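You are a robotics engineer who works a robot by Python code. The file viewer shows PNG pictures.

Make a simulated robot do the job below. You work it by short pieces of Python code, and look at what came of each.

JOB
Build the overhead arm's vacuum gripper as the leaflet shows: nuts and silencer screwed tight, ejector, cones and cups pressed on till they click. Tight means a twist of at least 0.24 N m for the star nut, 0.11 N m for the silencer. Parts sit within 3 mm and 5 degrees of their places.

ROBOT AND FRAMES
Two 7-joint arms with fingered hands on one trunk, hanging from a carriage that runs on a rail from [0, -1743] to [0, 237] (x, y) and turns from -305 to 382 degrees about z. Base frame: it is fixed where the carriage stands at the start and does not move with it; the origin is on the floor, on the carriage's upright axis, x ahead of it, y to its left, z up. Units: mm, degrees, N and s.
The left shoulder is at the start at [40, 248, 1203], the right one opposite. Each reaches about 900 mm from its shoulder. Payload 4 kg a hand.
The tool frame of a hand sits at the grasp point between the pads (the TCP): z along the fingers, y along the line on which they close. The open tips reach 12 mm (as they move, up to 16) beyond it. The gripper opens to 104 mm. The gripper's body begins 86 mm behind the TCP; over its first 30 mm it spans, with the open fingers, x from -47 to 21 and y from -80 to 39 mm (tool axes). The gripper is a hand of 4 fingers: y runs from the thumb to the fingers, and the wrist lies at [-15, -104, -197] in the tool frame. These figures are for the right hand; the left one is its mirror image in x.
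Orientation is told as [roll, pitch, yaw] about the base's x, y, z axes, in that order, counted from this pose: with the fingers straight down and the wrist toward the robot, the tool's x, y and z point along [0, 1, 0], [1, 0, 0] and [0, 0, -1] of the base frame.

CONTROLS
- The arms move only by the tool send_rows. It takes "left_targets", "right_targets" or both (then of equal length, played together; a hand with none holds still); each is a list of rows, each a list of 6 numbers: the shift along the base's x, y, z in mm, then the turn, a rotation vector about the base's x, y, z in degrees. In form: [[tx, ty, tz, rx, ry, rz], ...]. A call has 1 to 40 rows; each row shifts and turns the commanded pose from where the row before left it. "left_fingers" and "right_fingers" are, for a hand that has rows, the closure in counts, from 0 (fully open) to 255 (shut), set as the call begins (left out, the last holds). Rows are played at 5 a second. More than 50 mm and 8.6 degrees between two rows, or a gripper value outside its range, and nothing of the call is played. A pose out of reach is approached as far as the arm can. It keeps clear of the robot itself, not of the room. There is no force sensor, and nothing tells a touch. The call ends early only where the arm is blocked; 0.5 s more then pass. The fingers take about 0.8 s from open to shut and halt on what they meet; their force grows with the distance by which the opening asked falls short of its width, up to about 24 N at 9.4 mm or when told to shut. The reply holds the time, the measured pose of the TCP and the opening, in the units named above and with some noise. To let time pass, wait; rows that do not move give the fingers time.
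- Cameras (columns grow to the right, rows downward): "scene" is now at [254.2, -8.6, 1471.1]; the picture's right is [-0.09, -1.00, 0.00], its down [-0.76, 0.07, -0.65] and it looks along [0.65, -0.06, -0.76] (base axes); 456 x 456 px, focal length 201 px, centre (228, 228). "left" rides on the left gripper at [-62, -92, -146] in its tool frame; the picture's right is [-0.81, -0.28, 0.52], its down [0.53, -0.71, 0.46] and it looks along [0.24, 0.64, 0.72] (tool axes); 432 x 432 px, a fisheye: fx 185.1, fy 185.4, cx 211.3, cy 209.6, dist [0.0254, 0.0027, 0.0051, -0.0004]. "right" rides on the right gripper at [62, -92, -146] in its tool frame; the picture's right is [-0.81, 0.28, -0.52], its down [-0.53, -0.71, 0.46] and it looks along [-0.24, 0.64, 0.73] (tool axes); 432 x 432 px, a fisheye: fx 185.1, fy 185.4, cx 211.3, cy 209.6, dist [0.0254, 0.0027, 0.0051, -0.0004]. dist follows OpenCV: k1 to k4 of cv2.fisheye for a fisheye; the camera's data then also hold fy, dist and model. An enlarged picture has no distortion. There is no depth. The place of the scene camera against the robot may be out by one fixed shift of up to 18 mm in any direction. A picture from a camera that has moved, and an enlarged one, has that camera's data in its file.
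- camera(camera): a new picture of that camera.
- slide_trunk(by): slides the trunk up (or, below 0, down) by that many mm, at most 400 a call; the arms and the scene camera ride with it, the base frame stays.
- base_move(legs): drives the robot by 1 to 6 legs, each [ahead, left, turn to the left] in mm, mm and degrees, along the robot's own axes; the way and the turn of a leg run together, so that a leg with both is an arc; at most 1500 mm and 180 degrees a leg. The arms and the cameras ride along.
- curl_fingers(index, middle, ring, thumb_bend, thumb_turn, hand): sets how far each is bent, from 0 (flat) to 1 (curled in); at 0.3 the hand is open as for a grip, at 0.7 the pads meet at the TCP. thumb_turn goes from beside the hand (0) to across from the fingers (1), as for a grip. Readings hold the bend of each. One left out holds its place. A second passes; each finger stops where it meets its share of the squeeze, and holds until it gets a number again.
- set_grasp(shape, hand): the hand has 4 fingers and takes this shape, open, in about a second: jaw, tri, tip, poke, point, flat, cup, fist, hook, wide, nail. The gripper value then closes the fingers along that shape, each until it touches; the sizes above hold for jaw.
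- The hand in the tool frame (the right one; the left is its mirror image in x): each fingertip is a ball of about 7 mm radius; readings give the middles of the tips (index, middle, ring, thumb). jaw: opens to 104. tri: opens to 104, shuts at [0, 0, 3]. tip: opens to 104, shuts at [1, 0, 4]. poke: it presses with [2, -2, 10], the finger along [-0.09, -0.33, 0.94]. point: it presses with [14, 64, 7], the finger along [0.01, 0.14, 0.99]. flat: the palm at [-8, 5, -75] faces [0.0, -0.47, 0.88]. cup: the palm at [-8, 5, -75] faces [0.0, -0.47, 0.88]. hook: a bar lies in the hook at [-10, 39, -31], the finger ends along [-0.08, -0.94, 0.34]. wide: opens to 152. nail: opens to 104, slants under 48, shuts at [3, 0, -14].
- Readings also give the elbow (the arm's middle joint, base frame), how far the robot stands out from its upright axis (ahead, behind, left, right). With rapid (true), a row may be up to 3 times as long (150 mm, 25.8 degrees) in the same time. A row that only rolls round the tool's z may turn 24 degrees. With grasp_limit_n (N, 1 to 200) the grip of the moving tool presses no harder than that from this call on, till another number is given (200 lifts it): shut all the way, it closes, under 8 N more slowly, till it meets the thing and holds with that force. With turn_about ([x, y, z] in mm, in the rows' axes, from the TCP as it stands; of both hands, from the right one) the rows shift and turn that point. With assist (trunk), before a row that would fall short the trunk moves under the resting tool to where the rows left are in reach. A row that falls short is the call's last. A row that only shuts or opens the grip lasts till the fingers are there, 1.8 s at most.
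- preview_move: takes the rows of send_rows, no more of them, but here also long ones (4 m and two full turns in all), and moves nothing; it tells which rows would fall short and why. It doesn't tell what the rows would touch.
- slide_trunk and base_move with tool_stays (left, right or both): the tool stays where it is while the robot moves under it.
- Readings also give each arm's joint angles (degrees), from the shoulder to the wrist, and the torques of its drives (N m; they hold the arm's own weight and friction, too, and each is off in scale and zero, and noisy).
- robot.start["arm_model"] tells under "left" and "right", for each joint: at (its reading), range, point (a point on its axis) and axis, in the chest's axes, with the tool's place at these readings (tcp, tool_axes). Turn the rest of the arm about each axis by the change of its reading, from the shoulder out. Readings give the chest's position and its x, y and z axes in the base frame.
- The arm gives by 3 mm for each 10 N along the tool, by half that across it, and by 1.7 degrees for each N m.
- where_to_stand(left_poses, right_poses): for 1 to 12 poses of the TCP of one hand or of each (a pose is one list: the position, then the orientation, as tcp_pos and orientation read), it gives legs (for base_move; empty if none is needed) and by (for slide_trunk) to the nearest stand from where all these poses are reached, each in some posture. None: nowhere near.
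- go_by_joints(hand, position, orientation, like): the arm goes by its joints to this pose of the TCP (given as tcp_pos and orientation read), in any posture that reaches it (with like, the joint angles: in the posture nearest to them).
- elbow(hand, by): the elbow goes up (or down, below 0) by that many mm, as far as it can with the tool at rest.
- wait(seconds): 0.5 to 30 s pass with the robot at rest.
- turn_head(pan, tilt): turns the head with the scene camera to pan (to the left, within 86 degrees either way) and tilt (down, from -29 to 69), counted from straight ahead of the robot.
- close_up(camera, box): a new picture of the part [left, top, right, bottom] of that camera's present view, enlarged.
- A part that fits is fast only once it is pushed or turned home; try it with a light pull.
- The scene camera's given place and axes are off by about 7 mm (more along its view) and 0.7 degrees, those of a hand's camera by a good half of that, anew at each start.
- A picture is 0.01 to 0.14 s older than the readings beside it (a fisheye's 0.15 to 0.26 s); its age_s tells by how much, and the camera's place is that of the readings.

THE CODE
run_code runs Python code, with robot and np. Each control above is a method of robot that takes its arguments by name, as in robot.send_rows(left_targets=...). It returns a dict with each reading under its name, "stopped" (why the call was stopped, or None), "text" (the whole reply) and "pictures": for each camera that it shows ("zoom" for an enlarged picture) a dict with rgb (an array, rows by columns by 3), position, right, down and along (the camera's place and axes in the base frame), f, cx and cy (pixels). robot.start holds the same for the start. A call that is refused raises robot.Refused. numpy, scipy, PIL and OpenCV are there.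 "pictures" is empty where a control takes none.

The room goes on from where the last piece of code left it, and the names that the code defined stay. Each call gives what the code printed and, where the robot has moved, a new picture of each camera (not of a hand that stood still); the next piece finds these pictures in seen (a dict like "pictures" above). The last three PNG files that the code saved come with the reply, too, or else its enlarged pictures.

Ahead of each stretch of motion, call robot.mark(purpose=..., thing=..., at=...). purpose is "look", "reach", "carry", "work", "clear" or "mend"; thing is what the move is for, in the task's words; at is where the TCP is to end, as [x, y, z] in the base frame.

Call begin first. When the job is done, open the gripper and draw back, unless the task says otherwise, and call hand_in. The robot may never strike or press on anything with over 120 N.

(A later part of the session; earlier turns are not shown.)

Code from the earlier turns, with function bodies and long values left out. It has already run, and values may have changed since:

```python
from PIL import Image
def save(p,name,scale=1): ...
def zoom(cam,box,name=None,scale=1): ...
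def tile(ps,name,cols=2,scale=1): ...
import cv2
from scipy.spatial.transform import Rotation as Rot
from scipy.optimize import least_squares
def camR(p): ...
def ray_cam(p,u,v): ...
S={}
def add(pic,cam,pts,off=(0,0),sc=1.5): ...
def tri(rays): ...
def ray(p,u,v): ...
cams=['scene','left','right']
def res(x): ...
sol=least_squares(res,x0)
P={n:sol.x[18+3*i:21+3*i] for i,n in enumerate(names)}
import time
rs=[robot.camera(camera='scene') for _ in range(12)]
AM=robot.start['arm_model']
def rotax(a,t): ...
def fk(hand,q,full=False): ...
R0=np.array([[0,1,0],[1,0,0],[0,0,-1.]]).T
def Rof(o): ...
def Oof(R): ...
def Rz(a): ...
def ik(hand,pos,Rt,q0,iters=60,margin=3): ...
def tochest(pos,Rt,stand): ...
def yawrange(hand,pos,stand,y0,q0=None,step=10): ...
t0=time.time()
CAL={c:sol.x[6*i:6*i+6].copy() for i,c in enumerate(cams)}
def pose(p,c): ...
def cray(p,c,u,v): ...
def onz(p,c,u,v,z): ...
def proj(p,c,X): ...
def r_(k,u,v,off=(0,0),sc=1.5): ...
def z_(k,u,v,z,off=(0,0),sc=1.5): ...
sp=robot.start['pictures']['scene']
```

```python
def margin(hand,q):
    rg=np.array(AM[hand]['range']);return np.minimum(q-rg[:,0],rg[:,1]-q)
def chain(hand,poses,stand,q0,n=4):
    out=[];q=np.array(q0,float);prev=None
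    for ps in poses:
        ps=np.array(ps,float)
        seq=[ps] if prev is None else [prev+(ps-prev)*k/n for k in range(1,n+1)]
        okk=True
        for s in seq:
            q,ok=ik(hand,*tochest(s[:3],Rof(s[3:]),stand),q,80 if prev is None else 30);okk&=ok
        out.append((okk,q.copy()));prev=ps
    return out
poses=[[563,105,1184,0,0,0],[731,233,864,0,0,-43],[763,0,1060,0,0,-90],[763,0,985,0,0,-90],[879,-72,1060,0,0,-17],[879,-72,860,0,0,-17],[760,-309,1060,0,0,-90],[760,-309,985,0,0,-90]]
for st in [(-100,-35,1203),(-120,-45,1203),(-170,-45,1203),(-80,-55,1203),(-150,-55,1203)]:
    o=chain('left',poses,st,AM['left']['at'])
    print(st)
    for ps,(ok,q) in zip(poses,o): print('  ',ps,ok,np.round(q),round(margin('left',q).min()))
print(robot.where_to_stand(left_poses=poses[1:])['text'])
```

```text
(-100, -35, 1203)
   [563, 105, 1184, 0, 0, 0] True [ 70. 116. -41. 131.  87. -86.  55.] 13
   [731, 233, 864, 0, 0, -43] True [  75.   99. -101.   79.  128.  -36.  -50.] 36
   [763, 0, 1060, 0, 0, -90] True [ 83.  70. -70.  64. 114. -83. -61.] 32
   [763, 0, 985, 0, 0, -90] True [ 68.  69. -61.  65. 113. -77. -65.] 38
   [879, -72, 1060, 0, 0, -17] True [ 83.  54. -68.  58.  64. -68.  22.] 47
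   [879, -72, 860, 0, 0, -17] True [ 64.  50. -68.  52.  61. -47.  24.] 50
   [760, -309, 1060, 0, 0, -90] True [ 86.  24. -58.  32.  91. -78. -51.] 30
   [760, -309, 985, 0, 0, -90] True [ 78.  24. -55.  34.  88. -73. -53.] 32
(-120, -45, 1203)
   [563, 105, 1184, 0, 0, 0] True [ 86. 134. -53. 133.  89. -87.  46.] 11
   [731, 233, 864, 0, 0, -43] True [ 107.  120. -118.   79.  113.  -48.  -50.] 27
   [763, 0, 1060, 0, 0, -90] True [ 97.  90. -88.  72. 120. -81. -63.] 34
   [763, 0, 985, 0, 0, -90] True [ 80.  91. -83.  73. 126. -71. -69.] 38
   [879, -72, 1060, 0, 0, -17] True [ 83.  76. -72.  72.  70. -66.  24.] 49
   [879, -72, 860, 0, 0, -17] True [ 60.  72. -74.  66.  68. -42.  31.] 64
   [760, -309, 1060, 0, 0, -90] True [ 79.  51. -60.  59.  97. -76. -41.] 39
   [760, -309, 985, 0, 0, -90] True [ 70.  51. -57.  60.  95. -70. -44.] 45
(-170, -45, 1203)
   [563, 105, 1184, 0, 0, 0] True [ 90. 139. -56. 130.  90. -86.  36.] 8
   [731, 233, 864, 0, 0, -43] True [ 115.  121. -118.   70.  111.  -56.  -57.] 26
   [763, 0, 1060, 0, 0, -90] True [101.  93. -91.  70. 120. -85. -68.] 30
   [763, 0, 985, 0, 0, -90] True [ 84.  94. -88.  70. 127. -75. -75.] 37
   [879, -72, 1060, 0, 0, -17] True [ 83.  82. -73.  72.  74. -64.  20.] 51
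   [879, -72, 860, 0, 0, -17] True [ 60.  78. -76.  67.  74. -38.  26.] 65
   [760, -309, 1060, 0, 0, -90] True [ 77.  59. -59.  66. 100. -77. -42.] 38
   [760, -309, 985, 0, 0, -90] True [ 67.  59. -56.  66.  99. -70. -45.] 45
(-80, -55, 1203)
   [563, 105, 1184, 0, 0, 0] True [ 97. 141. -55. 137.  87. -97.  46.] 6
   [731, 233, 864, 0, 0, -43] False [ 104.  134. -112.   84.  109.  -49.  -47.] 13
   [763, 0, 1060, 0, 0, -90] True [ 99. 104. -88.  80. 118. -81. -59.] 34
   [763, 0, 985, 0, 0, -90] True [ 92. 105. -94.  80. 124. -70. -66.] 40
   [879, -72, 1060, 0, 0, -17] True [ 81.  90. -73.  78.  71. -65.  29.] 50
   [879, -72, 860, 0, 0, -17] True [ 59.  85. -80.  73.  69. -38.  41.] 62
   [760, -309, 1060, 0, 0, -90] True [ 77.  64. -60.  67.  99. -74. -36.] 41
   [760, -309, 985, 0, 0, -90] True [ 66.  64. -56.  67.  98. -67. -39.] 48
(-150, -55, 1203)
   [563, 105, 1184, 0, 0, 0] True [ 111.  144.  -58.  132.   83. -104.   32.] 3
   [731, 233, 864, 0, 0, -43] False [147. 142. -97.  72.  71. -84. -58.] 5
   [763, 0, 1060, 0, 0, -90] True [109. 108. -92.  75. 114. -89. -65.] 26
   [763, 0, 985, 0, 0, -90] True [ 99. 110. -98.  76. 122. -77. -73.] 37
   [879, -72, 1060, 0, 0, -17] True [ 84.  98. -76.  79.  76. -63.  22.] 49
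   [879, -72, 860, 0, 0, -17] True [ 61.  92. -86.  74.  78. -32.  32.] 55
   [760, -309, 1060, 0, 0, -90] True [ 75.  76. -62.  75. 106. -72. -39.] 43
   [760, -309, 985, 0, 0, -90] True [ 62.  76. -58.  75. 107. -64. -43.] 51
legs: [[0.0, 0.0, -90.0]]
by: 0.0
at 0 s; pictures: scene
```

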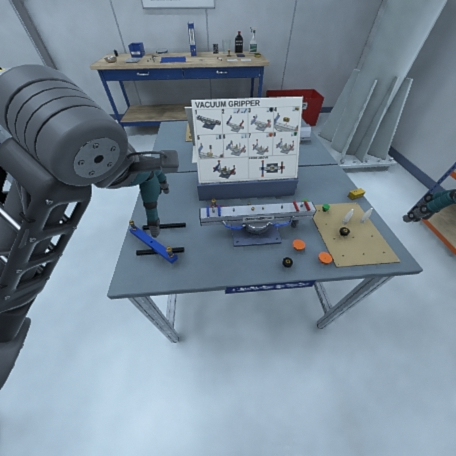

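```python
L=dict(robot.start)
def upd(r):
    for k,v in r.items():
        if k!='pictures': L[k]=v
    if r.get('stopped'): print('STOPPED',r['stopped'])
    return r
def show(hand):
    print('t',L['t'],hand,L[hand+'_tcp_pos'],L[hand+'_orientation'],'w',L[hand+'_grip_width'],'q',L[hand+'_joint angles'])
    print('   tips',L[hand+'_fingertips'],'tq',L[hand+'_joint torques'])
robot.mark(purpose='reach',thing='blue bar',at=[731,233,864])
r=upd(robot.base_move(legs=[[0,-100,-38]],tool_stays='left'))
print(r['text'])
r=upd(robot.turn_head(pan=52,tilt=42))
r=upd(robot.set_grasp(shape='tri',hand='left'))
print(r['text'])
```

```text
t: 4.3
left_tcp_pos: [564.1, 95.9, 1184.8]
left_orientation: [0.0, -0.1, -0.9]
left_grip_width: 103.5
left_shape: jaw
left_bend: [0.3, 0.3, 0.3, 0.3, 0.97]
left_fingertips: [[-5.9, 57.9, 3.5], [11.0, 59.3, 4.7], [27.9, 59.9, -0.6], [-0.3, -58.7, 1.9]]
left_joint angles: [55.8, 70.6, -18.6, 125.0, 65.4, -112.0, 56.3]
left_joint torques: [12.24, 6.38, 5.69, -0.82, -0.66, 0.44, -0.03]
left_elbow: [369.5, 376.6, 1160.5]
right_tcp_pos: [236.6, -565.1, 1198.0]
right_orientation: [0.0, 0.1, -24.7]
right_grip_width: 103.7
right_shape: jaw
right_bend: [0.3, 0.3, 0.3, 0.3, 0.97]
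right_fingertips: [[6.3, 58.5, 3.1], [-10.8, 58.8, 3.6], [-28.1, 59.4, -0.4], [0.4, -58.4, 2.0]]
right_joint angles: [21.2, 110.9, 4.9, 125.7, 100.2, -69.0, 37.6]
right_joint torques: [7.05, 10.41, 8.26, -4.75, -0.33, 0.54, 0.07]
right_elbow: [-208.2, -572.8, 1323.6]
trunk travel left (down, up): [-325.0, 438.0]
robot x, y, heading: [-0.7, -58.1, -24.7]
stands out: [514.0, 94.0, 631.0, 631.0]
chest position: [-0.8, -61.7, 1202.5]
chest axes: [[0.9076, -0.4199, -0.0001], [0.4199, 0.9076, -0.0001], [0.0002, 0.0, 1.0]]
head pan, tilt: [-5.2, 49.4]
cut short: leg 1
t: 6.9
left_tcp_pos: [564.3, 95.8, 1184.8]
left_orientation: [0.0, -0.1, -0.9]
left_grip_width: 102.2
left_shape: tri
left_bend: [0.31, 0.3, 0.92, 0.3, 0.97]
left_fingertips: [[-8.0, 58.2, 3.1], [9.1, 59.3, 3.4], [24.9, -7.3, -50.8], [-0.3, -58.7, 1.9]]
left_joint angles: [55.8, 70.6, -18.6, 125.0, 65.4, -112.0, 56.3]
left_joint torques: [11.99, 6.79, 5.83, -0.5, -0.6, 0.46, -0.03]
left_elbow: [369.5, 376.6, 1160.5]
right_tcp_pos: [236.7, -565.1, 1198.1]
right_orientation: [0.0, 0.0, -24.7]
right_grip_width: 103.7
right_shape: jaw
right_bend: [0.3, 0.3, 0.3, 0.3, 0.97]
right_fingertips: [[6.3, 58.5, 3.1], [-10.8, 58.8, 3.6], [-28.1, 59.4, -0.4], [0.4, -58.4, 2.0]]
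right_joint angles: [21.2, 110.9, 4.9, 125.7, 100.2, -69.0, 37.6]
right_joint torques: [7.11, 10.25, 8.33, -4.79, -0.31, 0.52, 0.15]
right_elbow: [-208.2, -572.8, 1323.6]
trunk travel left (down, up): [-325.0, 438.0]
robot x, y, heading: [-0.8, -58.1, -24.7]
stands out: [514.0, 94.0, 631.0, 631.0]
chest position: [-0.7, -61.7, 1202.5]
chest axes: [[0.9075, -0.42, 0.0], [0.42, 0.9075, 0.0], [0.0, 0.0, 1.0]]
head pan, tilt: [52.1, 41.9]
at 7 s; pictures: scene, right, left
```

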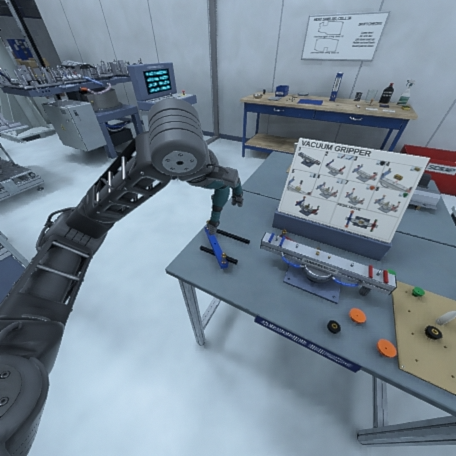

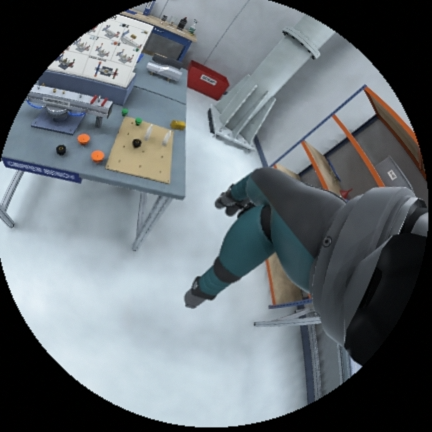

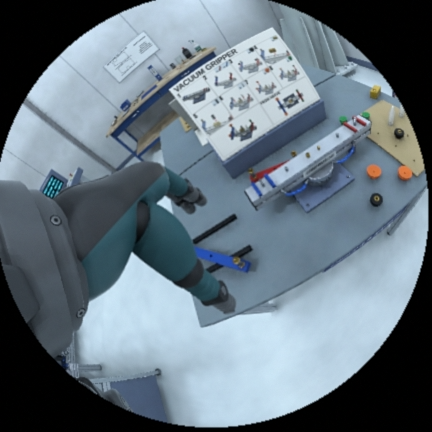

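```python
CMD={}
def meas(hand): return np.array(L[hand+'_tcp_pos'],float),Rof(L[hand+'_orientation'])
def sync(hand): CMD[hand]=meas(hand)
def mkrows(p0,Ra,wps,v=38,w=7.5,blend=40,ease=True,nmin=2):
    # wps: list of (pos, orientation(list) or R)
    Ps=[np.array(p0,float)]+[np.array(x[0],float) for x in wps]
    Rs=[Ra]+[(x[1] if np.ndim(x[1])==2 else Rof(x[1])) for x in wps]
    def seg(i,t):
        rv=Rot.from_matrix(Rs[i+1]@Rs[i].T).as_rotvec()
        return Ps[i]+(Ps[i+1]-Ps[i])*t, Rot.from_rotvec(rv*t).as_matrix()@Rs[i]
    def mix(a,b,t):
        rv=Rot.from_matrix(b[1]@a[1].T).as_rotvec()
        return a[0]+(b[0]-a[0])*t, Rot.from_rotvec(rv*t).as_matrix()@a[1]
    n=len(Ps)-1
    ln=[max(np.linalg.norm(Ps[i+1]-Ps[i]),1e-6) for i in range(n)]
    bl=blend if np.ndim(blend) else [blend]*(n-1)
    dense=[]
    for i in range(n):
        t0=0 if i==0 else min(0.5,bl[i-1]/ln[i]); t1=1 if i==n-1 else 1-min(0.5,bl[i]/ln[i])
        dense+=[seg(i,t) for t in np.linspace(t0,t1,30)]
        if i<n-1:
            a=seg(i,t1);c=(Ps[i+1],Rs[i+1]);b=seg(i+1,min(0.5,bl[i]/ln[i+1]))
            dense+=[mix(mix(a,c,t),mix(c,b,t),t) for t in np.linspace(0,1,20)[1:-1]]
    s=[0]
    for a,b in zip(dense[:-1],dense[1:]):
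        s.append(s[-1]+max(np.linalg.norm(b[0]-a[0])/v,np.degrees(Rot.from_matrix(b[1]@a[1].T).magnitude())/w,1e-9))
    s=np.array(s);T=s[-1]
    N=max(nmin,int(np.ceil(T+(2 if ease and T>1.5 else 0))))
    wt=np.ones(N)
    if ease and N>=4: wt[0]=wt[-1]=0.33;wt[1]=wt[-2]=0.72
    while T*wt.max()/wt.sum()>1.05:
        wt=np.insert(wt,len(wt)//2,1.)
    ts=np.cumsum(wt)/wt.sum()*T
    rows=[];prev=dense[0]
    for t in ts:
        j=min(np.searchsorted(s,t,side='right')-1,len(s)-2)
        cur=mix(dense[j],dense[j+1],np.clip((t-s[j])/(s[j+1]-s[j]),0,1))
        rows.append([float(x) for x in np.r_[cur[0]-prev[0],Rot.from_matrix(cur[1]@prev[1].T).as_rotvec(degrees=True)]]);prev=cur
    return rows,(Ps[-1],Rs[-1])
def go(hand,wps,fingers=None,preview=False,frommeas=False,extra=0,kw={},**k):
    if frommeas or hand not in CMD: sync(hand)
    rows,end=mkrows(*CMD[hand],wps,**k)
    rows+=[[0.]*6]*extra
    if preview:
        r=robot.preview_move(**{hand+'_targets':rows[:40]});print(len(rows),'rows:',r['text']);return r
    assert len(rows)<=40,len(rows)
    a={hand+'_targets':rows,**kw}
    if fingers is not None:a[hand+'_fingers']=int(fingers)
    r=upd(robot.send_rows(**a))
    CMD[hand]=end
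    p,R=meas(hand)
    print('rows',len(rows),'err',p-end[0],np.round(Rot.from_matrix(R@end[1].T).as_rotvec(degrees=True),2).tolist())
    extra_lines=[l for l in r['text'].split('\n') if not any(l.startswith(x) for x in ('t:','left_','right_','trunk t','robot x','stands','chest','head'))]
    if extra_lines: print(extra_lines)
    show(hand)
    return r
sync('left')
go('left',[([728,231,955],[0,0,-43])],preview=True)
```

```text
11 rows: every row is in reach
left fingertips at the last pose, as now bent (base frame): [[765.0, 188.0, 952.0], [777.0, 200.0, 951.0], [739.0, 256.0, 1006.0], [684.0, 273.0, 953.0]]
at 7 s; pictures: scene
```

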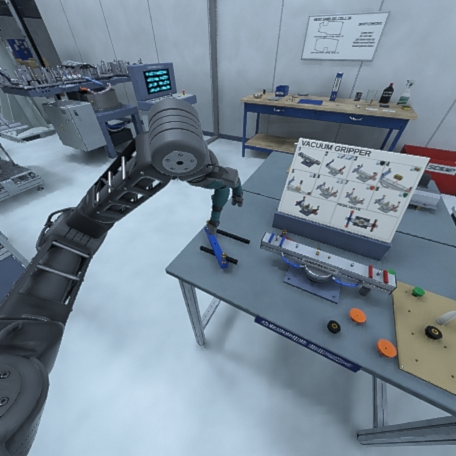

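```python
from PIL import ImageDraw
def cur(cam): return robot.camera(camera=cam)['pictures'][cam]
def zat(cam,X,size=None,base=None):
    base=base or cur(cam)
    n=base['rgb'].shape[0]; size=size or n/6
    u,v=proj(base,cam,np.array(X,float))
    if not(0<u<n and 0<v<n): return None
    l=float(np.clip(u-size/2,0,n-size));t=float(np.clip(v-size/2,0,n-size))
    return zoom(cam,[round(l),round(t),round(l)+int(size),round(t)+int(size)])
def rectify(p,cam,X,half=20,res=0.125,ax=((-1,0,0),(0,-1,0))):
    n=int(2*half/res); g=(np.arange(n)-(n-1)/2)*res
    a,b=np.meshgrid(g,g,indexing='ij')
    W=np.array(X,float)+a.reshape(-1,1)*np.array(ax[0])+b.reshape(-1,1)*np.array(ax[1])
    uv=proj(p,cam,W).astype('float32').reshape(n,n,2)
    return cv2.remap(np.asarray(p['rgb']).astype('uint8'),uv[...,0]+PIXOFF,uv[...,1]+PIXOFF,cv2.INTER_CUBIC)
PIXOFF=-0.5
def symc(im,r,srch,res):
    f=cv2.GaussianBlur(im.astype('float32'),(0,0),1.0);c0=(im.shape[0]-1)/2
    rr=np.linspace(0.05,1,24)*r/res;th=np.linspace(0,2*np.pi,40,endpoint=False)
    dx=np.outer(rr,np.cos(th)).astype('float32');dy=np.outer(rr,np.sin(th)).astype('float32')
    def cost(x,y):
        s=cv2.remap(f,dx+np.float32(x),dy+np.float32(y),cv2.INTER_LINEAR,borderMode=cv2.BORDER_REPLICATE)
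        return s.var(1).sum()/(s.reshape(-1,3).var(0).sum()*24+200)
    best=(c0,c0);st=max(srch/res/12,1);span=12
    while st>0.1:
        cs=[(cost(best[0]+i*st,best[1]+j*st),best[0]+i*st,best[1]+j*st) for i in range(-span,span+1) for j in range(-span,span+1)]
        m=min(cs);best=m[1:];st/=3;span=3
    return (best[1]-c0)*res,(best[0]-c0)*res,m[0]
def mark_img(im,res,label,pt=None,step=5):
    I=Image.fromarray(im.copy());d=ImageDraw.Draw(I);n=im.shape[0];c=(n-1)/2
    k=int(c*res/step)
    for i in range(-k,k+1):
        x=c+i*step/res
        d.line([(x,0),(x,8 if i else 16)],fill=(255,255,0));d.line([(0,x),(8 if i else 16,x)],fill=(255,255,0))
        d.line([(x,n),(x,n-(8 if i else 16))],fill=(255,255,0));d.line([(n,x),(n-(8 if i else 16),x)],fill=(255,255,0))
    d.line([(c-4,c),(c+4,c)],fill=(255,0,255));d.line([(c,c-4),(c,c+4)],fill=(255,0,255))
    if pt is not None:
        x=c+pt[1]/res;y=c+pt[0]/res;d.ellipse([x-2,y-2,x+2,y+2],outline=(0,255,255))
    d.text((20,18),label,fill=(255,255,255))
    return np.array(I)
RAD=dict(or1=5,or2=5,gr1=5,gr2=5,nut1=9,nut2=9,scrL=4,scrR=4,blueH=7,redH=7,bscrNL=3.5,bscrFL=3.5,bscrFR=3.5)
VIEWS=[]   # dict(cam,id,obs={name:(pic,u,v)})
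def survey(cam,names,name='a.png',half=15,res=0.125,srch=8,cols=5):
    base=cur(cam);ims=[];view=dict(cam=cam,t=L['t'],obs={},pics={},base=base)
    for n in names:
        p=zat(cam,P[n],base=base)
        if p is None: continue
        im=rectify(p,cam,P[n],half,res);pt=None;lab=n
        view['pics'][n]=(p,P[n].copy())
        if n in RAD:
            a,b,c=symc(im,RAD[n],srch,res);pt=(a,b)
            u,v=proj(p,cam,P[n]+np.array([-a,-b,0]))
            view['obs'][n]=(p,u,v);lab+=' %.1f %.1f c%.2f'%(-a,-b,c)
        ims.append(mark_img(im,res,lab,pt))
    VIEWS.append(view);view['half']=half;view['res']=res;view['cols']=cols;view['cal']=CAL[cam].copy()
    tile(ims,name,cols);print('view',len(VIEWS)-1,cam,list(view['pics']))
    return view
def pick(vi,**pts):
    # pts: name=(col,row) in the tile picture
    view=VIEWS[vi];cam=view['cam'];n=int(2*view['half']/view['res']);c=(n-1)/2
    keep=CAL[cam];CAL[cam]=view['cal']
    for k,xy in pts.items():
        if xy is None: view['obs'].pop(k,None);continue
        p,X=view['pics'][k]
        b=((xy[0]%n)-c)*view['res'];a=((xy[1]%n)-c)*view['res']
        u,v=proj(p,cam,X+np.array([-a,-b,0]));view['obs'][k]=(p,u,v)
    CAL[cam]=keep
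P['redH']=(P['redP1']+P['redP2'])/2; P['redH'][2]=859
P['bscrFL']=z_('rc',490,1071,858,(0,648));P['bscrFR']=z_('sd',1100,940,858,(684,684))
ALL=['or1','or2','gr1','gr2','nut1','nut2','scrL','scrR','blueH','redH','bscrNL','bscrFL','bscrFR','studB','studR','pinL','pinR','bigN','smallN','blueP1']
survey('scene',ALL,'a.png');survey('left',ALL,'b.png');survey('right',ALL,'c.png');
```

```text
view 0 scene ['or1', 'or2', 'gr1', 'gr2', 'nut1', 'nut2', 'scrL', 'scrR', 'blueH', 'redH', 'bscrNL', 'bscrFL', 'studB', 'studR', 'pinL', 'pinR', 'bigN', 'smallN', 'blueP1']
view 1 left ['or1', 'or2', 'gr1', 'gr2', 'nut1', 'nut2', 'scrL', 'scrR', 'blueH', 'redH', 'bscrNL', 'bscrFL', 'bscrFR', 'studB', 'studR', 'pinL', 'pinR', 'bigN', 'smallN', 'blueP1']
view 2 right ['or1', 'or2', 'gr1', 'gr2', 'nut1', 'nut2', 'scrL', 'scrR', 'redH', 'bscrNL', 'bscrFL', 'bscrFR', 'studB', 'studR', 'pinL', 'pinR', 'bigN', 'smallN']
at 7 s; pictures: a.png, b.png, c.png
```

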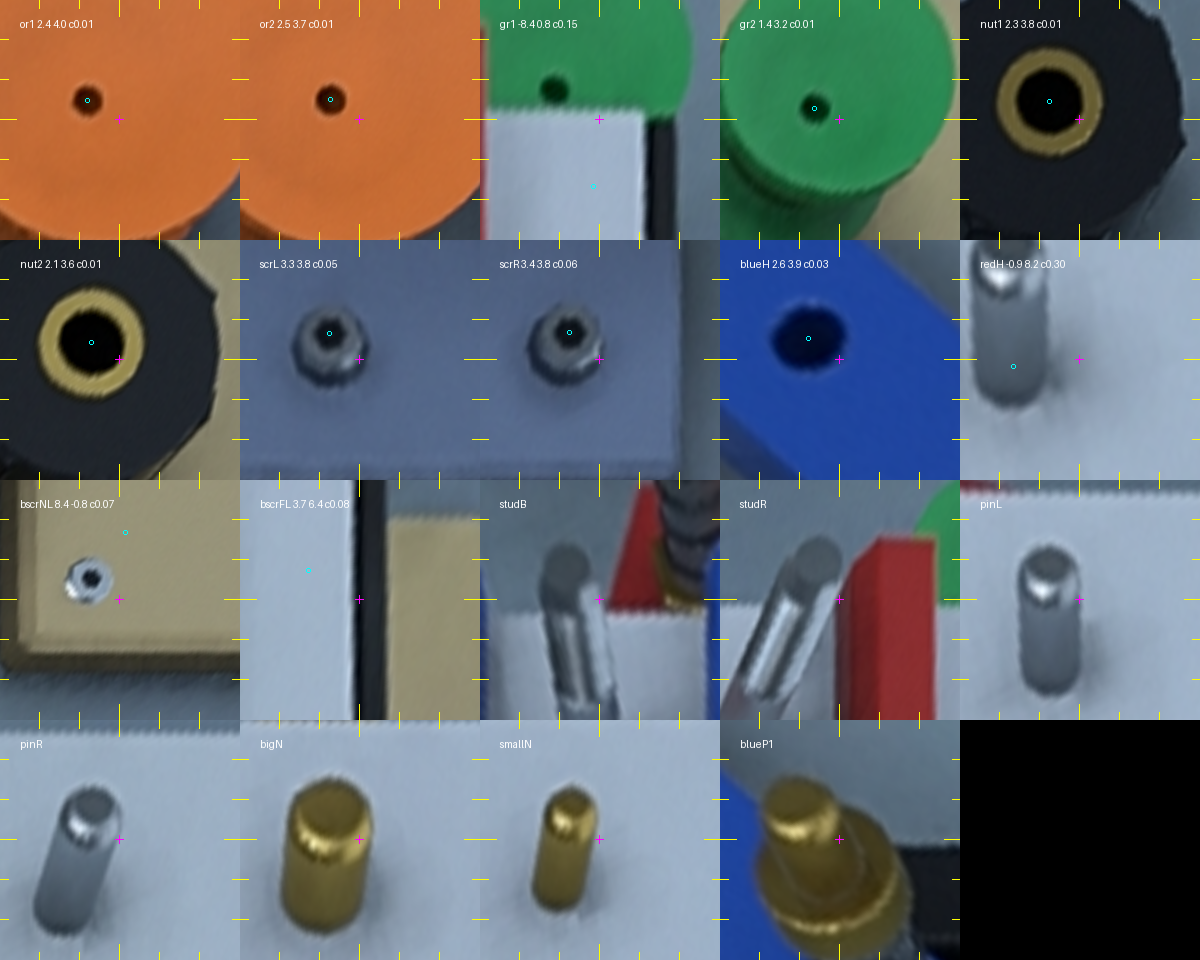

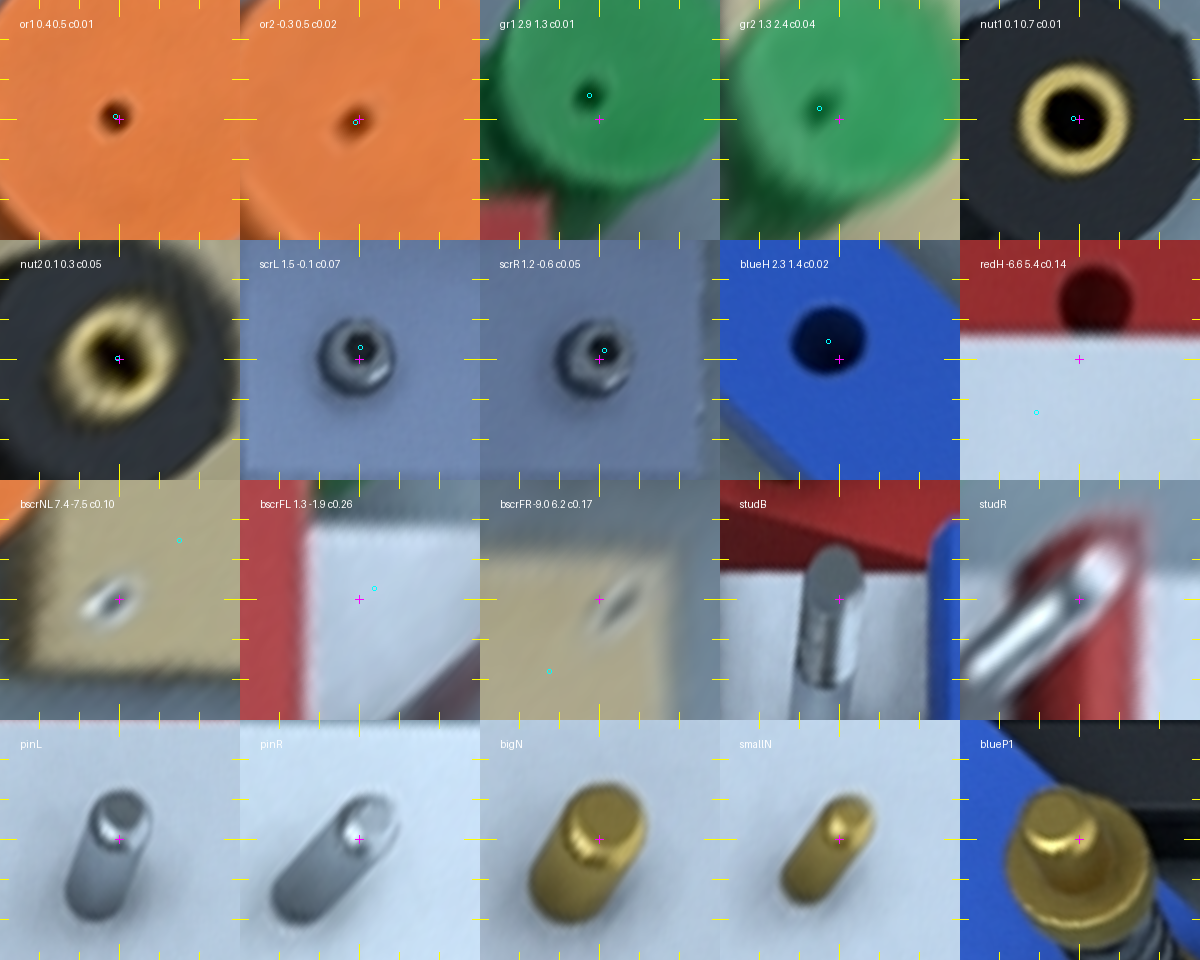

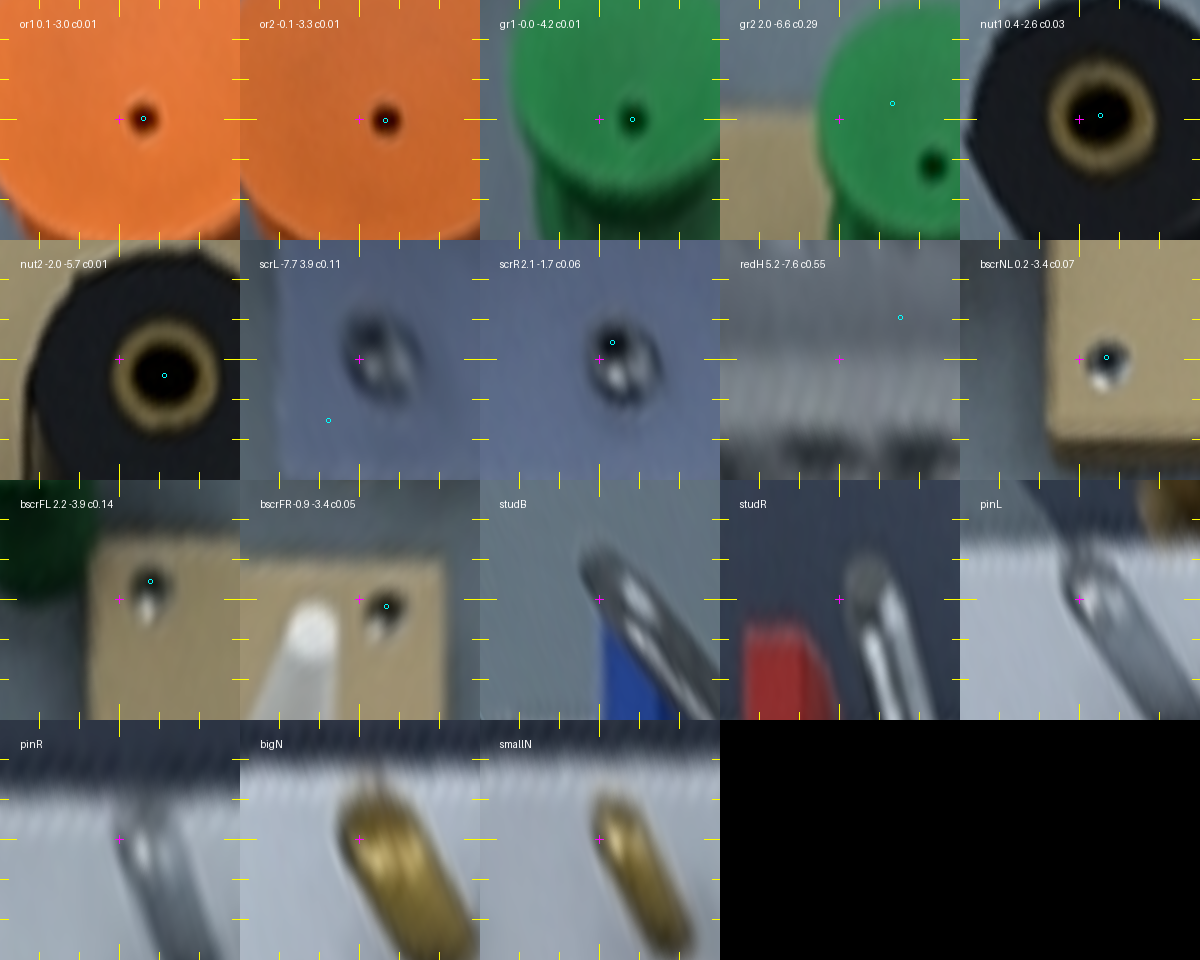

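```python
pick(0,studB=(565,568),studR=(817,562),pinL=(1049,566),pinR=(94,804),bigN=(331,808),smallN=(572,803),blueP1=(799,801),bscrNL=(92,578),gr1=(555,90),redH=None,bscrFL=None)
pick(1,studB=(836,574),pinL=(122,809),pinR=(371,815),bigN=(607,815),smallN=(851,813),blueP1=(1059,809),redH=(1096,302),bscrNL=None,bscrFL=None,bscrFR=None)
pick(2,gr2=(932,165),studR=(868,580),scrL=None,redH=None)
for v in VIEWS: v['chest']=np.array(L['chest axes']).T
def survey_stored(cam,pics,names,name,half=15,res=0.125,srch=6,cols=5):
    ims=[];view=dict(cam=cam,t=0,obs={},pics={},half=half,res=res,cols=cols,cal=CAL[cam].copy(),chest=np.eye(3))
    for n in names:
        best=None
        for p in pics:
            u,v=proj(p,cam,P[n]);N=p['rgb'].shape[0]
            m=min(u,v,N-u,N-v)
            if m>12 and (best is None or p['f']>best['f']):best=p
        if best is None: continue
        p=best;im=rectify(p,cam,P[n],half,res);pt=None;lab=n;view['pics'][n]=(p,P[n].copy())
        if n in RAD:
            a,b,c=symc(im,RAD[n],srch,res);pt=(a,b)
            u,v=proj(p,cam,P[n]+np.array([-a,-b,0]));view['obs'][n]=(p,u,v);lab+=' %.1f %.1f c%.2f'%(-a,-b,c)
        ims.append(mark_img(im,res,lab,pt))
    VIEWS.append(view);tile(ims,name,cols);print(len(VIEWS)-1,cam,list(view['pics']))
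survey_stored('scene',[S[k] for k in S if k[0]=='s'],ALL,'a.png')
survey_stored('right',[S[k] for k in S if k[0]=='r'],ALL,'b.png')
robot.mark(purpose='reach',thing='blue bar',at=[728,231,955])
go('left',[([728,231,955],[0,0,-43])],fingers=135);
```

```text
3 scene ['or1', 'or2', 'gr1', 'gr2', 'nut1', 'nut2', 'scrL', 'scrR', 'blueH', 'redH', 'bscrNL', 'bscrFL', 'bscrFR', 'studB', 'studR', 'pinL', 'pinR', 'bigN', 'smallN', 'blueP1']
4 right ['or1', 'or2', 'gr1', 'gr2', 'nut1', 'scrL', 'scrR', 'blueH', 'redH', 'bscrNL', 'bscrFL', 'studB', 'studR', 'pinL', 'pinR', 'bigN', 'smallN', 'blueP1']
rows 11 err [ 0.8  3.9 -0.4] [-0.08, 0.21, -0.1]
["left joints allow a turn about the tool's z of: [70.0, -190.0]"]
t 9.6 left [728.8, 234.9, 954.6] [-0.2, 0.1, -43.1] w 48.3 q [33.1, 82.3, -34.2, 81.8, 100.0, -54.4, -27.4]
   tips [[-9.2, 31.6, 4.2], [9.6, 30.3, 4.5], [24.9, -7.3, -55.4], [0.3, -31.8, 2.8]] tq [12.3, 15.68, 8.24, 0.99, 0.19, 0.66, 0.06]
at 10 s; pictures: scene, left, a.png, b.png
```

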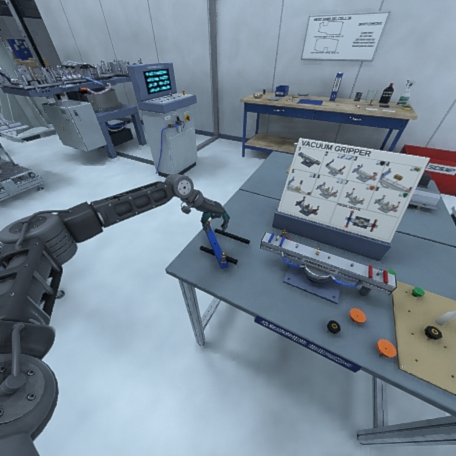

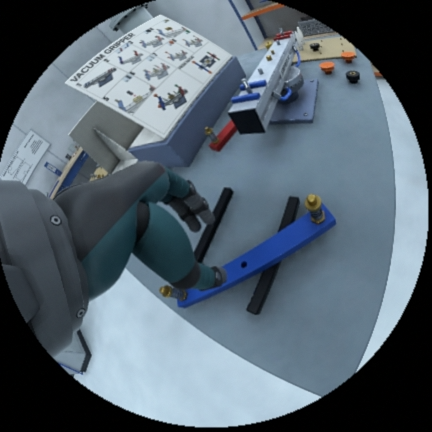

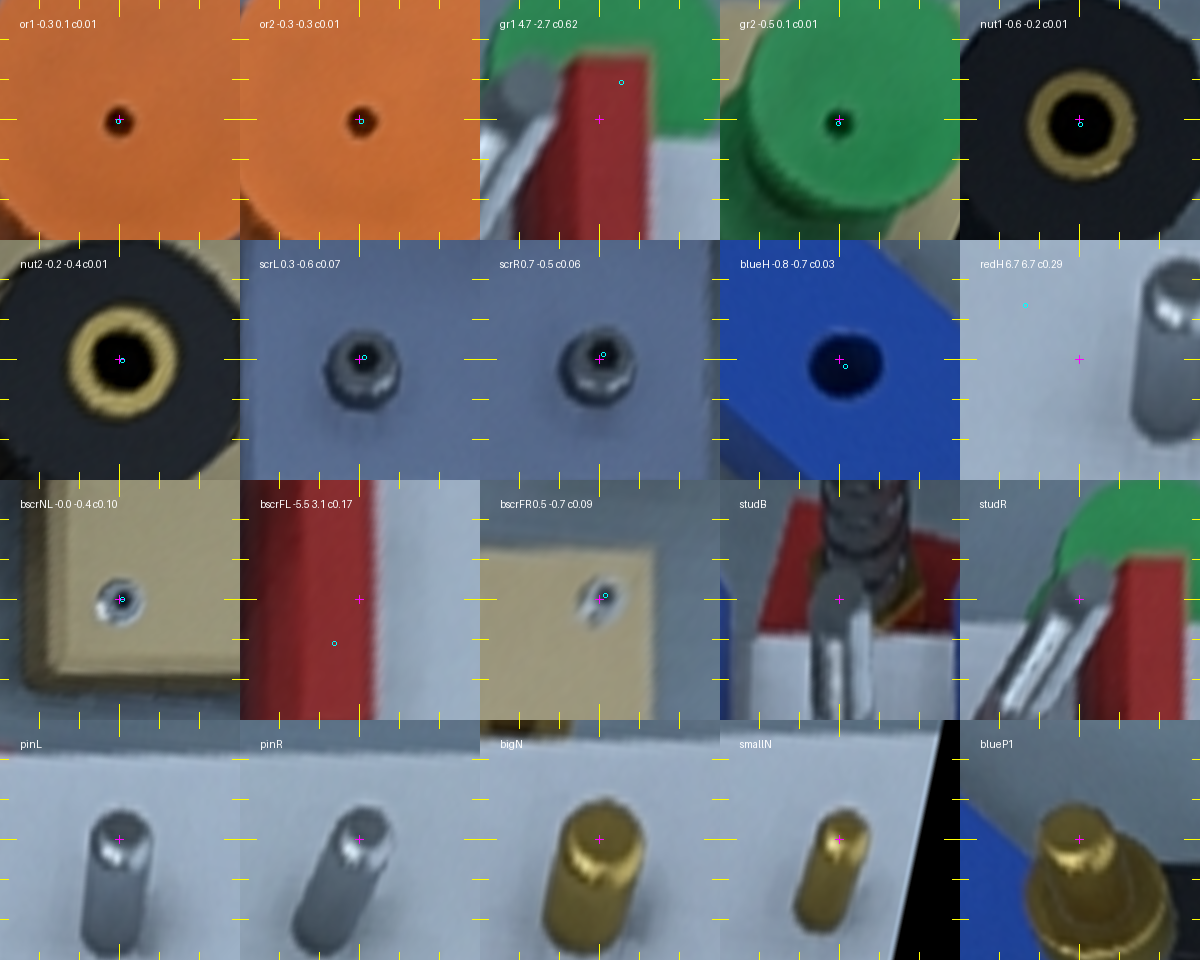

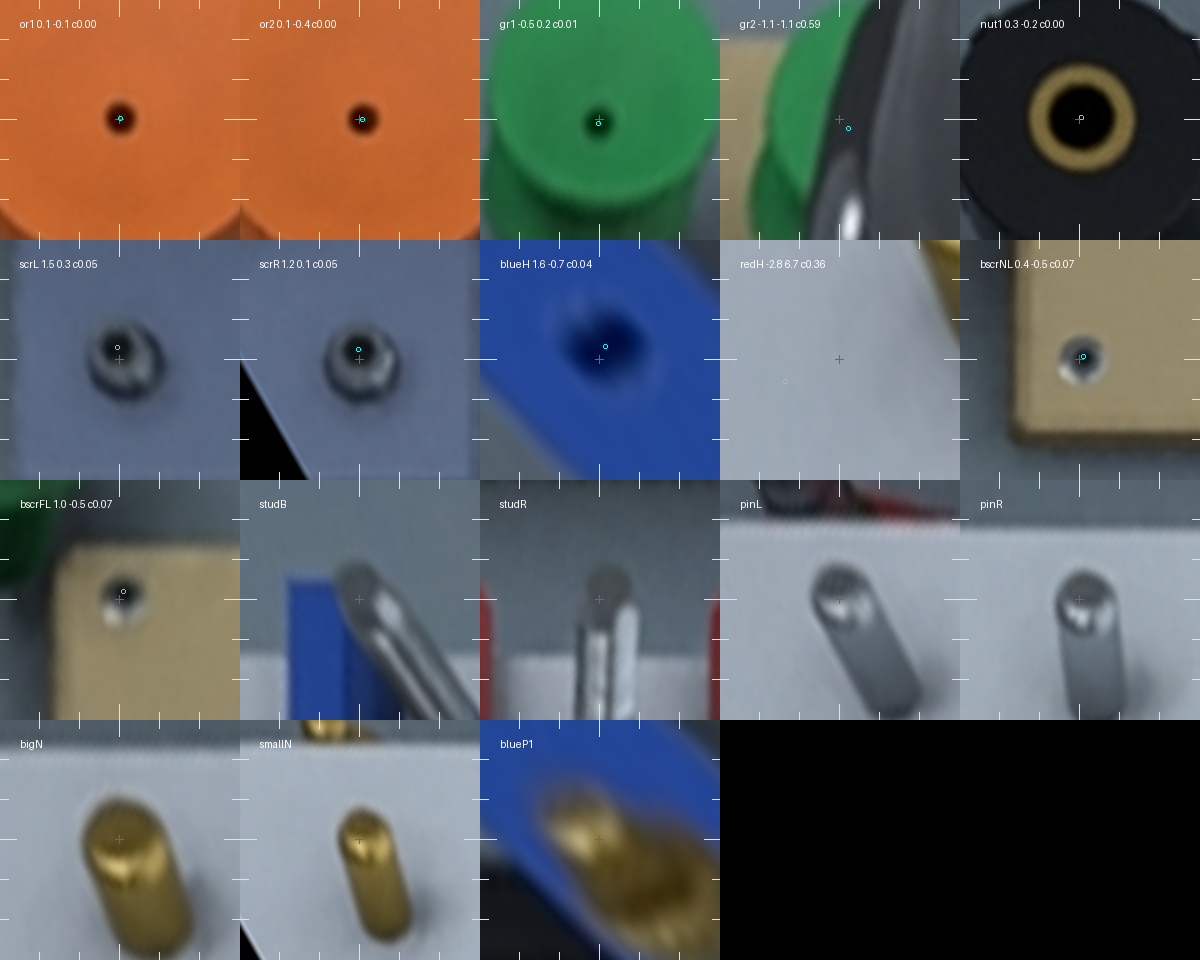

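```python
print(L['chest position'],L['chest axes'],L['robot x, y, heading'],L['right_tcp_pos'])
pick(3,gr1=None,redH=None,bscrFL=None,studB=(840,589),studR=(1091,580),pinL=(121,829),pinR=(365,825),bigN=(603,831),smallN=(846,827),blueP1=(1076,827))
pick(4,gr2=None,redH=None,studB=(358,586),studR=(608,588),pinL=(838,583),pinR=(1084,589),bigN=(121,828),smallN=(362,826))
P['blueP2']=np.array([806.2,313.6,906.8])
v=survey('left',['or1','or2','nut1','nut2','scrL','scrR','blueH','blueP1','blueP2','redP1','studB','pinL','bigN'],'a.png',srch=6);v['chest']=np.array(L['chest axes']).T
p=zoom('left',[150,170,350,370]);p2=zoom('left',[170,20,330,180])
tile([p,p2],'b.png',2,1.6)
pL1=p
```

```text
[-0.7, -61.8, 1202.6] [[0.9075, -0.42, 0.0], [0.42, 0.9075, 0.0], [0.0001, 0.0, 1.0]] [-0.7, -58.1, -24.7] [236.7, -565.1, 1198.0]
view 5 left ['or1', 'or2', 'nut1', 'nut2', 'scrL', 'scrR', 'blueH', 'blueP1', 'blueP2', 'redP1', 'studB', 'pinL', 'bigN']
at 10 s; pictures: a.png, b.png
```

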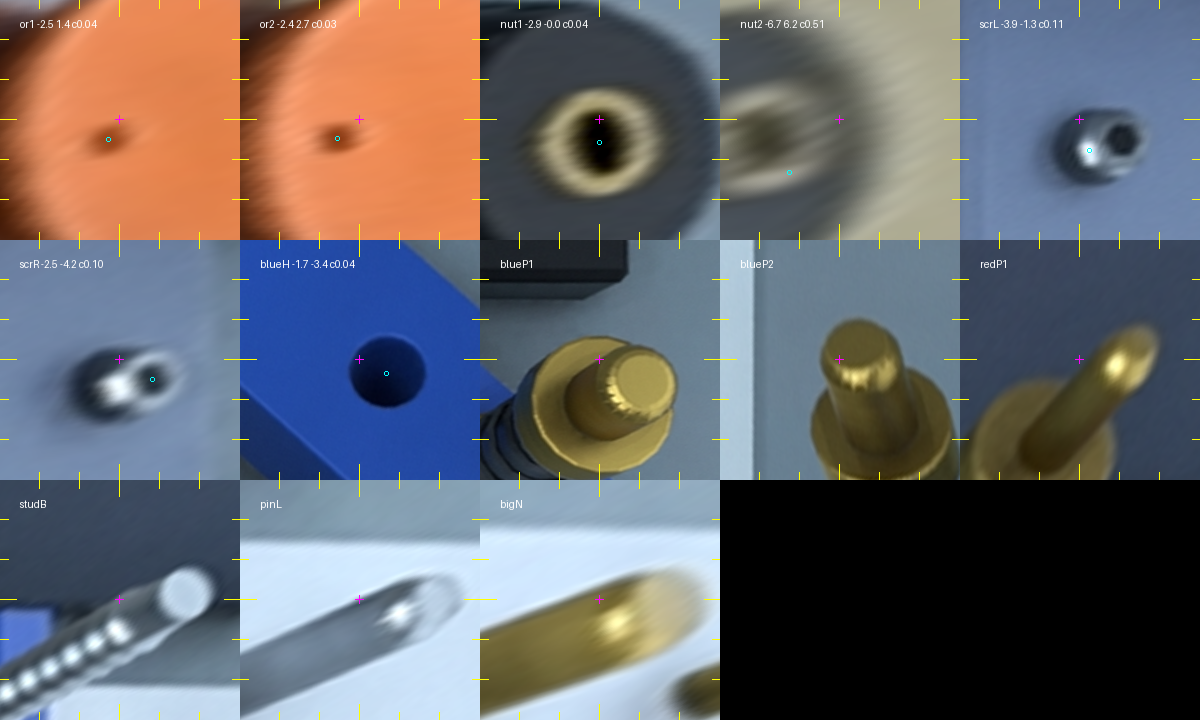

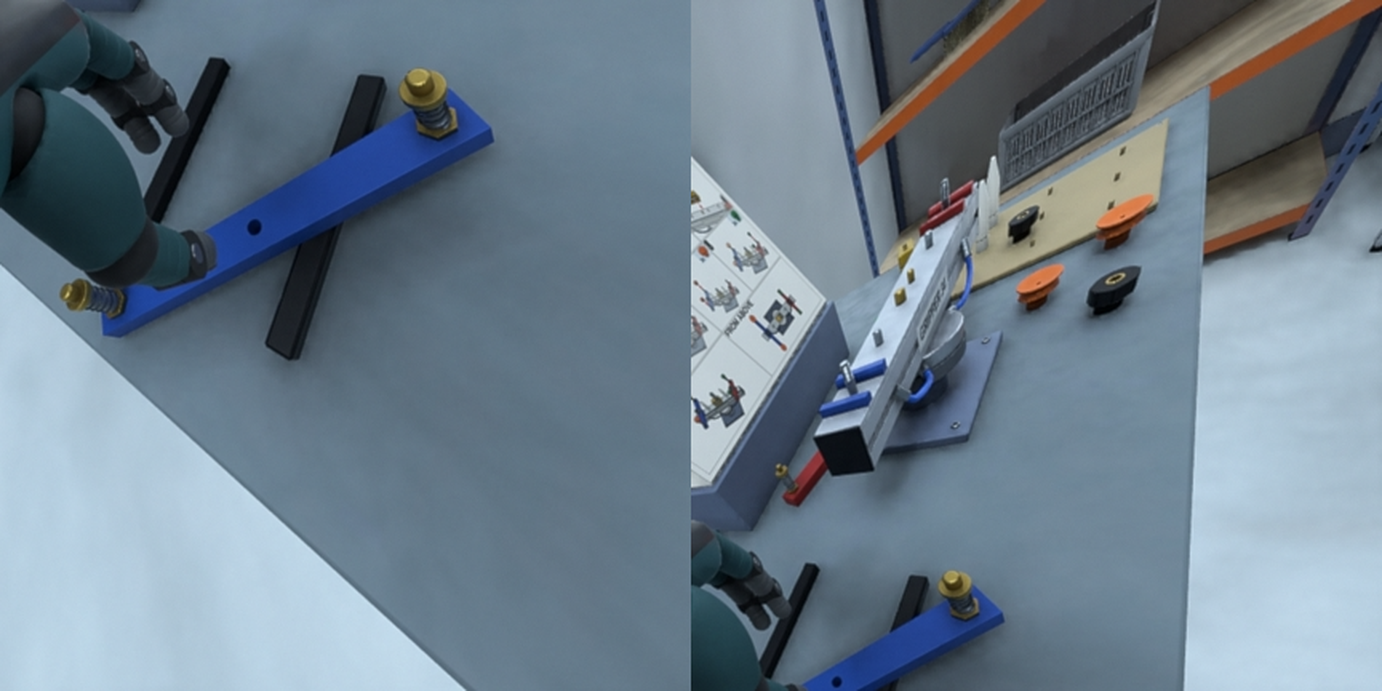

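```python
pick(5,nut2=None,scrL=(1122,140),blueP1=(641,378),blueP2=(857,345),studB=(185,593),pinL=(440,595),bigN=(672,599),blueH=(388,372))
for i,v in enumerate(VIEWS): v['stand']=0 if i in(3,4) else 1
STANDS={0:np.zeros(3),1:np.array([0,-61.7,0])}
CAL['shift']=np.zeros(3)
SOFF={}
STAND=1
def pose(p,c):
    R=camR(p); U,_,Vt=np.linalg.svd(R); R=U@Vt
    o=np.array(p['position'],float)+R@CAL[c][:3]
    if c=='scene': o=o+np.array(p.get('chest',np.array(L['chest axes']).T))@CAL['shift']
    return o, R@Rot.from_rotvec(np.radians(CAL[c][3:])).as_matrix()
for k in S: S[k]['chest']=np.eye(3)
for v in VIEWS:
    for n,(p,X) in v['pics'].items(): p['chest']=v['chest']
from scipy.sparse import lil_matrix
def BA(ssig=(2,0.1),verbose=True,apply=True,vs=dict(scene=(0.3,0.04),left=(0.25,0.06),right=(0.25,0.06)),extra=None):
    cnt={}
    for v in VIEWS:
        for n in v['obs']: cnt[n]=cnt.get(n,0)+1
    nm=[n for n in cnt if cnt[n]>1]
    ns=max(v['stand'] for v in VIEWS)+1;nv=len(VIEWS)
    o_s=21;o_v=o_s+3*ns;o_p=o_v+6*nv
    data=[]
    for vi,v in enumerate(VIEWS):
        ks=[n for n in v['obs'] if n in nm]
        if not ks: data.append(None);continue
        p=v['obs'][ks[0]][0];R=camR(p);U,_,Vt=np.linalg.svd(R);R=U@Vt
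        D=np.array([ray_cam(*v['obs'][n]) for n in ks])
        data.append((np.array(p['position'],float),R,D,np.array([nm.index(n) for n in ks]),ks))
    def model(x,vi):
        v=VIEWS[vi];o,R,D,ix,ks=data[vi];ci=cams.index(v['cam'])
        c=x[6*ci:6*ci+6];e=x[o_v+6*vi:o_v+6*vi+6];s=x[o_s+3*v['stand']:o_s+3*v['stand']+3]
        o=o+R@c[:3]+e[:3]
        if ci==0:o=o+v['chest']@x[18:21]
        R=Rot.from_rotvec(np.radians(e[3:])).as_matrix()@R@Rot.from_rotvec(np.radians(c[3:])).as_matrix()
        A=Rz(s[2]);b=STANDS[v['stand']];o=A@(o-b)+b+np.array([s[0],s[1],0]);R=A@R
        X=x[o_p:].reshape(-1,3)[ix];q=(X-o)@R;dist=np.linalg.norm(q,axis=1,keepdims=True)
        return np.cross(q/dist,D),dist
    def res(x):
        r=[]
        for vi in range(nv):
            if data[vi] is None: continue
            e,dist=model(x,vi); r.append((e/np.hypot(0.0004,0.12/dist)).ravel())
        r+=[x[0:3]/5,x[3:6]/0.5,x[6:9]/3,x[9:12]/0.3,x[12:15]/3,x[15:18]/0.3,x[18:21]/8]
        s=x[o_s:o_v].reshape(-1,3)/np.array([ssig[0],ssig[0],ssig[1]]);s[0]*=100;r.append(s.ravel())
        for vi,v in enumerate(VIEWS):
            e=x[o_v+6*vi:o_v+6*vi+6];r+=[e[:3]/vs[v['cam']][0],e[3:]/vs[v['cam']][1]]
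        if extra: r.append(extra(x))
        return np.concatenate(r)
    x0=np.r_[CAL['scene'],CAL['left'],CAL['right'],CAL['shift'],np.zeros(3*ns+6*nv),np.concatenate([P[n] for n in nm])]
    so=least_squares(res,x0,loss='soft_l1',f_scale=2.0,max_nfev=40)
    x=so.x;cov=np.linalg.pinv(so.jac.T@so.jac);sd=np.sqrt(np.diag(cov))
    if verbose:
        print('cost',round(so.cost,1),'n',len(so.fun))
        for i,c in enumerate(cams): print(c,np.round(x[6*i:6*i+6],2).tolist(),'sd',np.round(sd[6*i:6*i+6],2).tolist())
        print('shift',x[18:21],'stands',np.round(x[o_s:o_v].reshape(-1,3),2).tolist())
        for vi in range(nv):
            if data[vi] is None: continue
            e,dist=model(x,vi);m=np.linalg.norm(e*dist,axis=1)
            bad=[(k,round(float(a),1)) for k,a in zip(data[vi][4],m) if a>0.7]
            if verbose>1 or vi>=nv-3 or bad: print(' v',vi,VIEWS[vi]['cam'],np.round(x[o_v+6*vi:o_v+6*vi+6],2).tolist(),'rms %.2f'%np.sqrt((m**2).mean()),bad)
    if apply:
        for i,c in enumerate(cams): CAL[c]=x[6*i:6*i+6].copy()
        CAL['shift']=x[18:21].copy()
        for i in range(ns): SOFF[i]=x[o_s+3*i:o_s+3*i+3].copy()
        for i,n in enumerate(nm): P[n]=x[o_p+3*i:o_p+3*i+3].copy();SD[n]=sd[o_p+3*i:o_p+3*i+3]
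    return so
SD={}
BA(ssig=(0.01,0.001),apply=False,verbose=2);
BA(ssig=(3,0.2),verbose=2);
for n in SD: print(n,P[n],SD[n])
```

```text
cost 22.4 n 318
scene [-6.26, -2.87, 5.37, -0.02, -0.15, -0.25] sd [1.32, 3.44, 3.55, 0.11, 0.11, 0.11]
left [0.63, 1.36, 2.36, -0.14, 0.08, -0.54] sd [1.6, 1.45, 2.09, 0.1, 0.12, 0.12]
right [-0.87, 0.47, -13.22, 0.21, -0.21, -0.08] sd [1.62, 1.6, 2.14, 0.12, 0.11, 0.1]
shift [ 1.4 -0.5 -5.8] stands [[-0.0, 0.0, -0.0], [0.0, -0.0, 0.0]]
 v 0 scene [-0.02, 0.02, -0.02, -0.01, 0.01, 0.01] rms 0.11 []
 v 1 left [-0.02, -0.07, -0.15, 0.03, 0.03, 0.03] rms 0.18 []
 v 2 right [-0.03, -0.05, 0.01, -0.01, 0.01, -0.0] rms 0.09 []
 v 3 scene [0.03, -0.01, 0.02, 0.0, -0.01, -0.01] rms 0.15 []
 v 4 right [-0.03, 0.07, 0.02, 0.02, -0.01, 0.01] rms 0.13 []
 v 5 left [0.06, 0.04, 0.13, -0.05, 0.0, -0.01] rms 0.13 []
cost 21.6 n 318
scene [-5.81, -3.42, 5.99, -0.02, -0.13, -0.21] sd [1.48, 3.55, 3.66, 0.11, 0.14, 0.15]
left [0.54, 1.89, 2.09, -0.13, 0.08, -0.49] sd [1.82, 1.52, 2.11, 0.11, 0.13, 0.14]
right [0.11, 1.75, -13.77, 0.18, -0.23, -0.06] sd [2.03, 1.99, 2.69, 0.15, 0.12, 0.13]
shift [-0.4 -0.9 -5.5] stands [[0.0, 0.0, -0.0], [-0.21, -1.8, 0.03]]
 v 0 scene [-0.02, 0.03, -0.02, -0.01, 0.01, 0.01] rms 0.11 []
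 v 1 left [-0.01, -0.05, -0.11, 0.02, 0.02, 0.02] rms 0.18 []
 v 2 right [-0.02, -0.01, 0.01, 0.01, 0.01, 0.0] rms 0.07 []
 v 3 scene [0.03, -0.02, 0.01, -0.0, -0.01, -0.0] rms 0.14 []
 v 4 right [-0.02, 0.02, 0.01, 0.0, -0.01, 0.01] rms 0.11 []
 v 5 left [0.05, 0.03, 0.09, -0.04, 0.01, -0.01] rms 0.13 []
or1 [ 663.7 -296.4  872. ] [2.1 1.8 2.9]
or2 [ 601.4 -369.   872.1] [2.3 2.  2.9]
gr1 [ 888.5 -397.   873. ] [2.5 2.3 3.1]
gr2 [ 839.1 -468.7  881.2] [2.6 2.4 3.1]
nut1 [ 598.5 -238.3  874.1] [2.  1.7 2.8]
nut2 [ 707.1 -487.9  883.2] [2.6 2.3 3. ]
scrL [704.1 -78.4 864.9] [1.7 1.5 2.8]
scrR [ 703.9 -229.1  865.1] [2.  1.7 2.8]
blueH [719.  233.4 878.2] [1.3 1.4 2.8]
bscrNL [ 580.8 -412.6  859.5] [2.4 2.1 3. ]
studB [759.4   2.1 995.9] [1.5 1.5 2.7]
studR [ 758.9 -309.3  996.5] [2.2 1.9 2.8]
pinL [759.7 -68.3 982.1] [1.6 1.6 2.7]
pinR [ 759.9 -239.1  982.1] [2.  1.8 2.8]
bigN [ 759.9 -135.6  980.1] [1.8 1.6 2.7]
smallN [ 759.6 -171.8  980. ] [1.9 1.7 2.8]
blueP1 [651.3 154.2 931.7] [1.3 1.4 2.7]
bscrFL [ 872.7 -413.   858.4] [3.  2.3 3.4]
bscrFR [ 870.4 -627.7  860.2] [3.2 2.9 3.4]
at 10 s; pictures: none, as the robot has not moved
```

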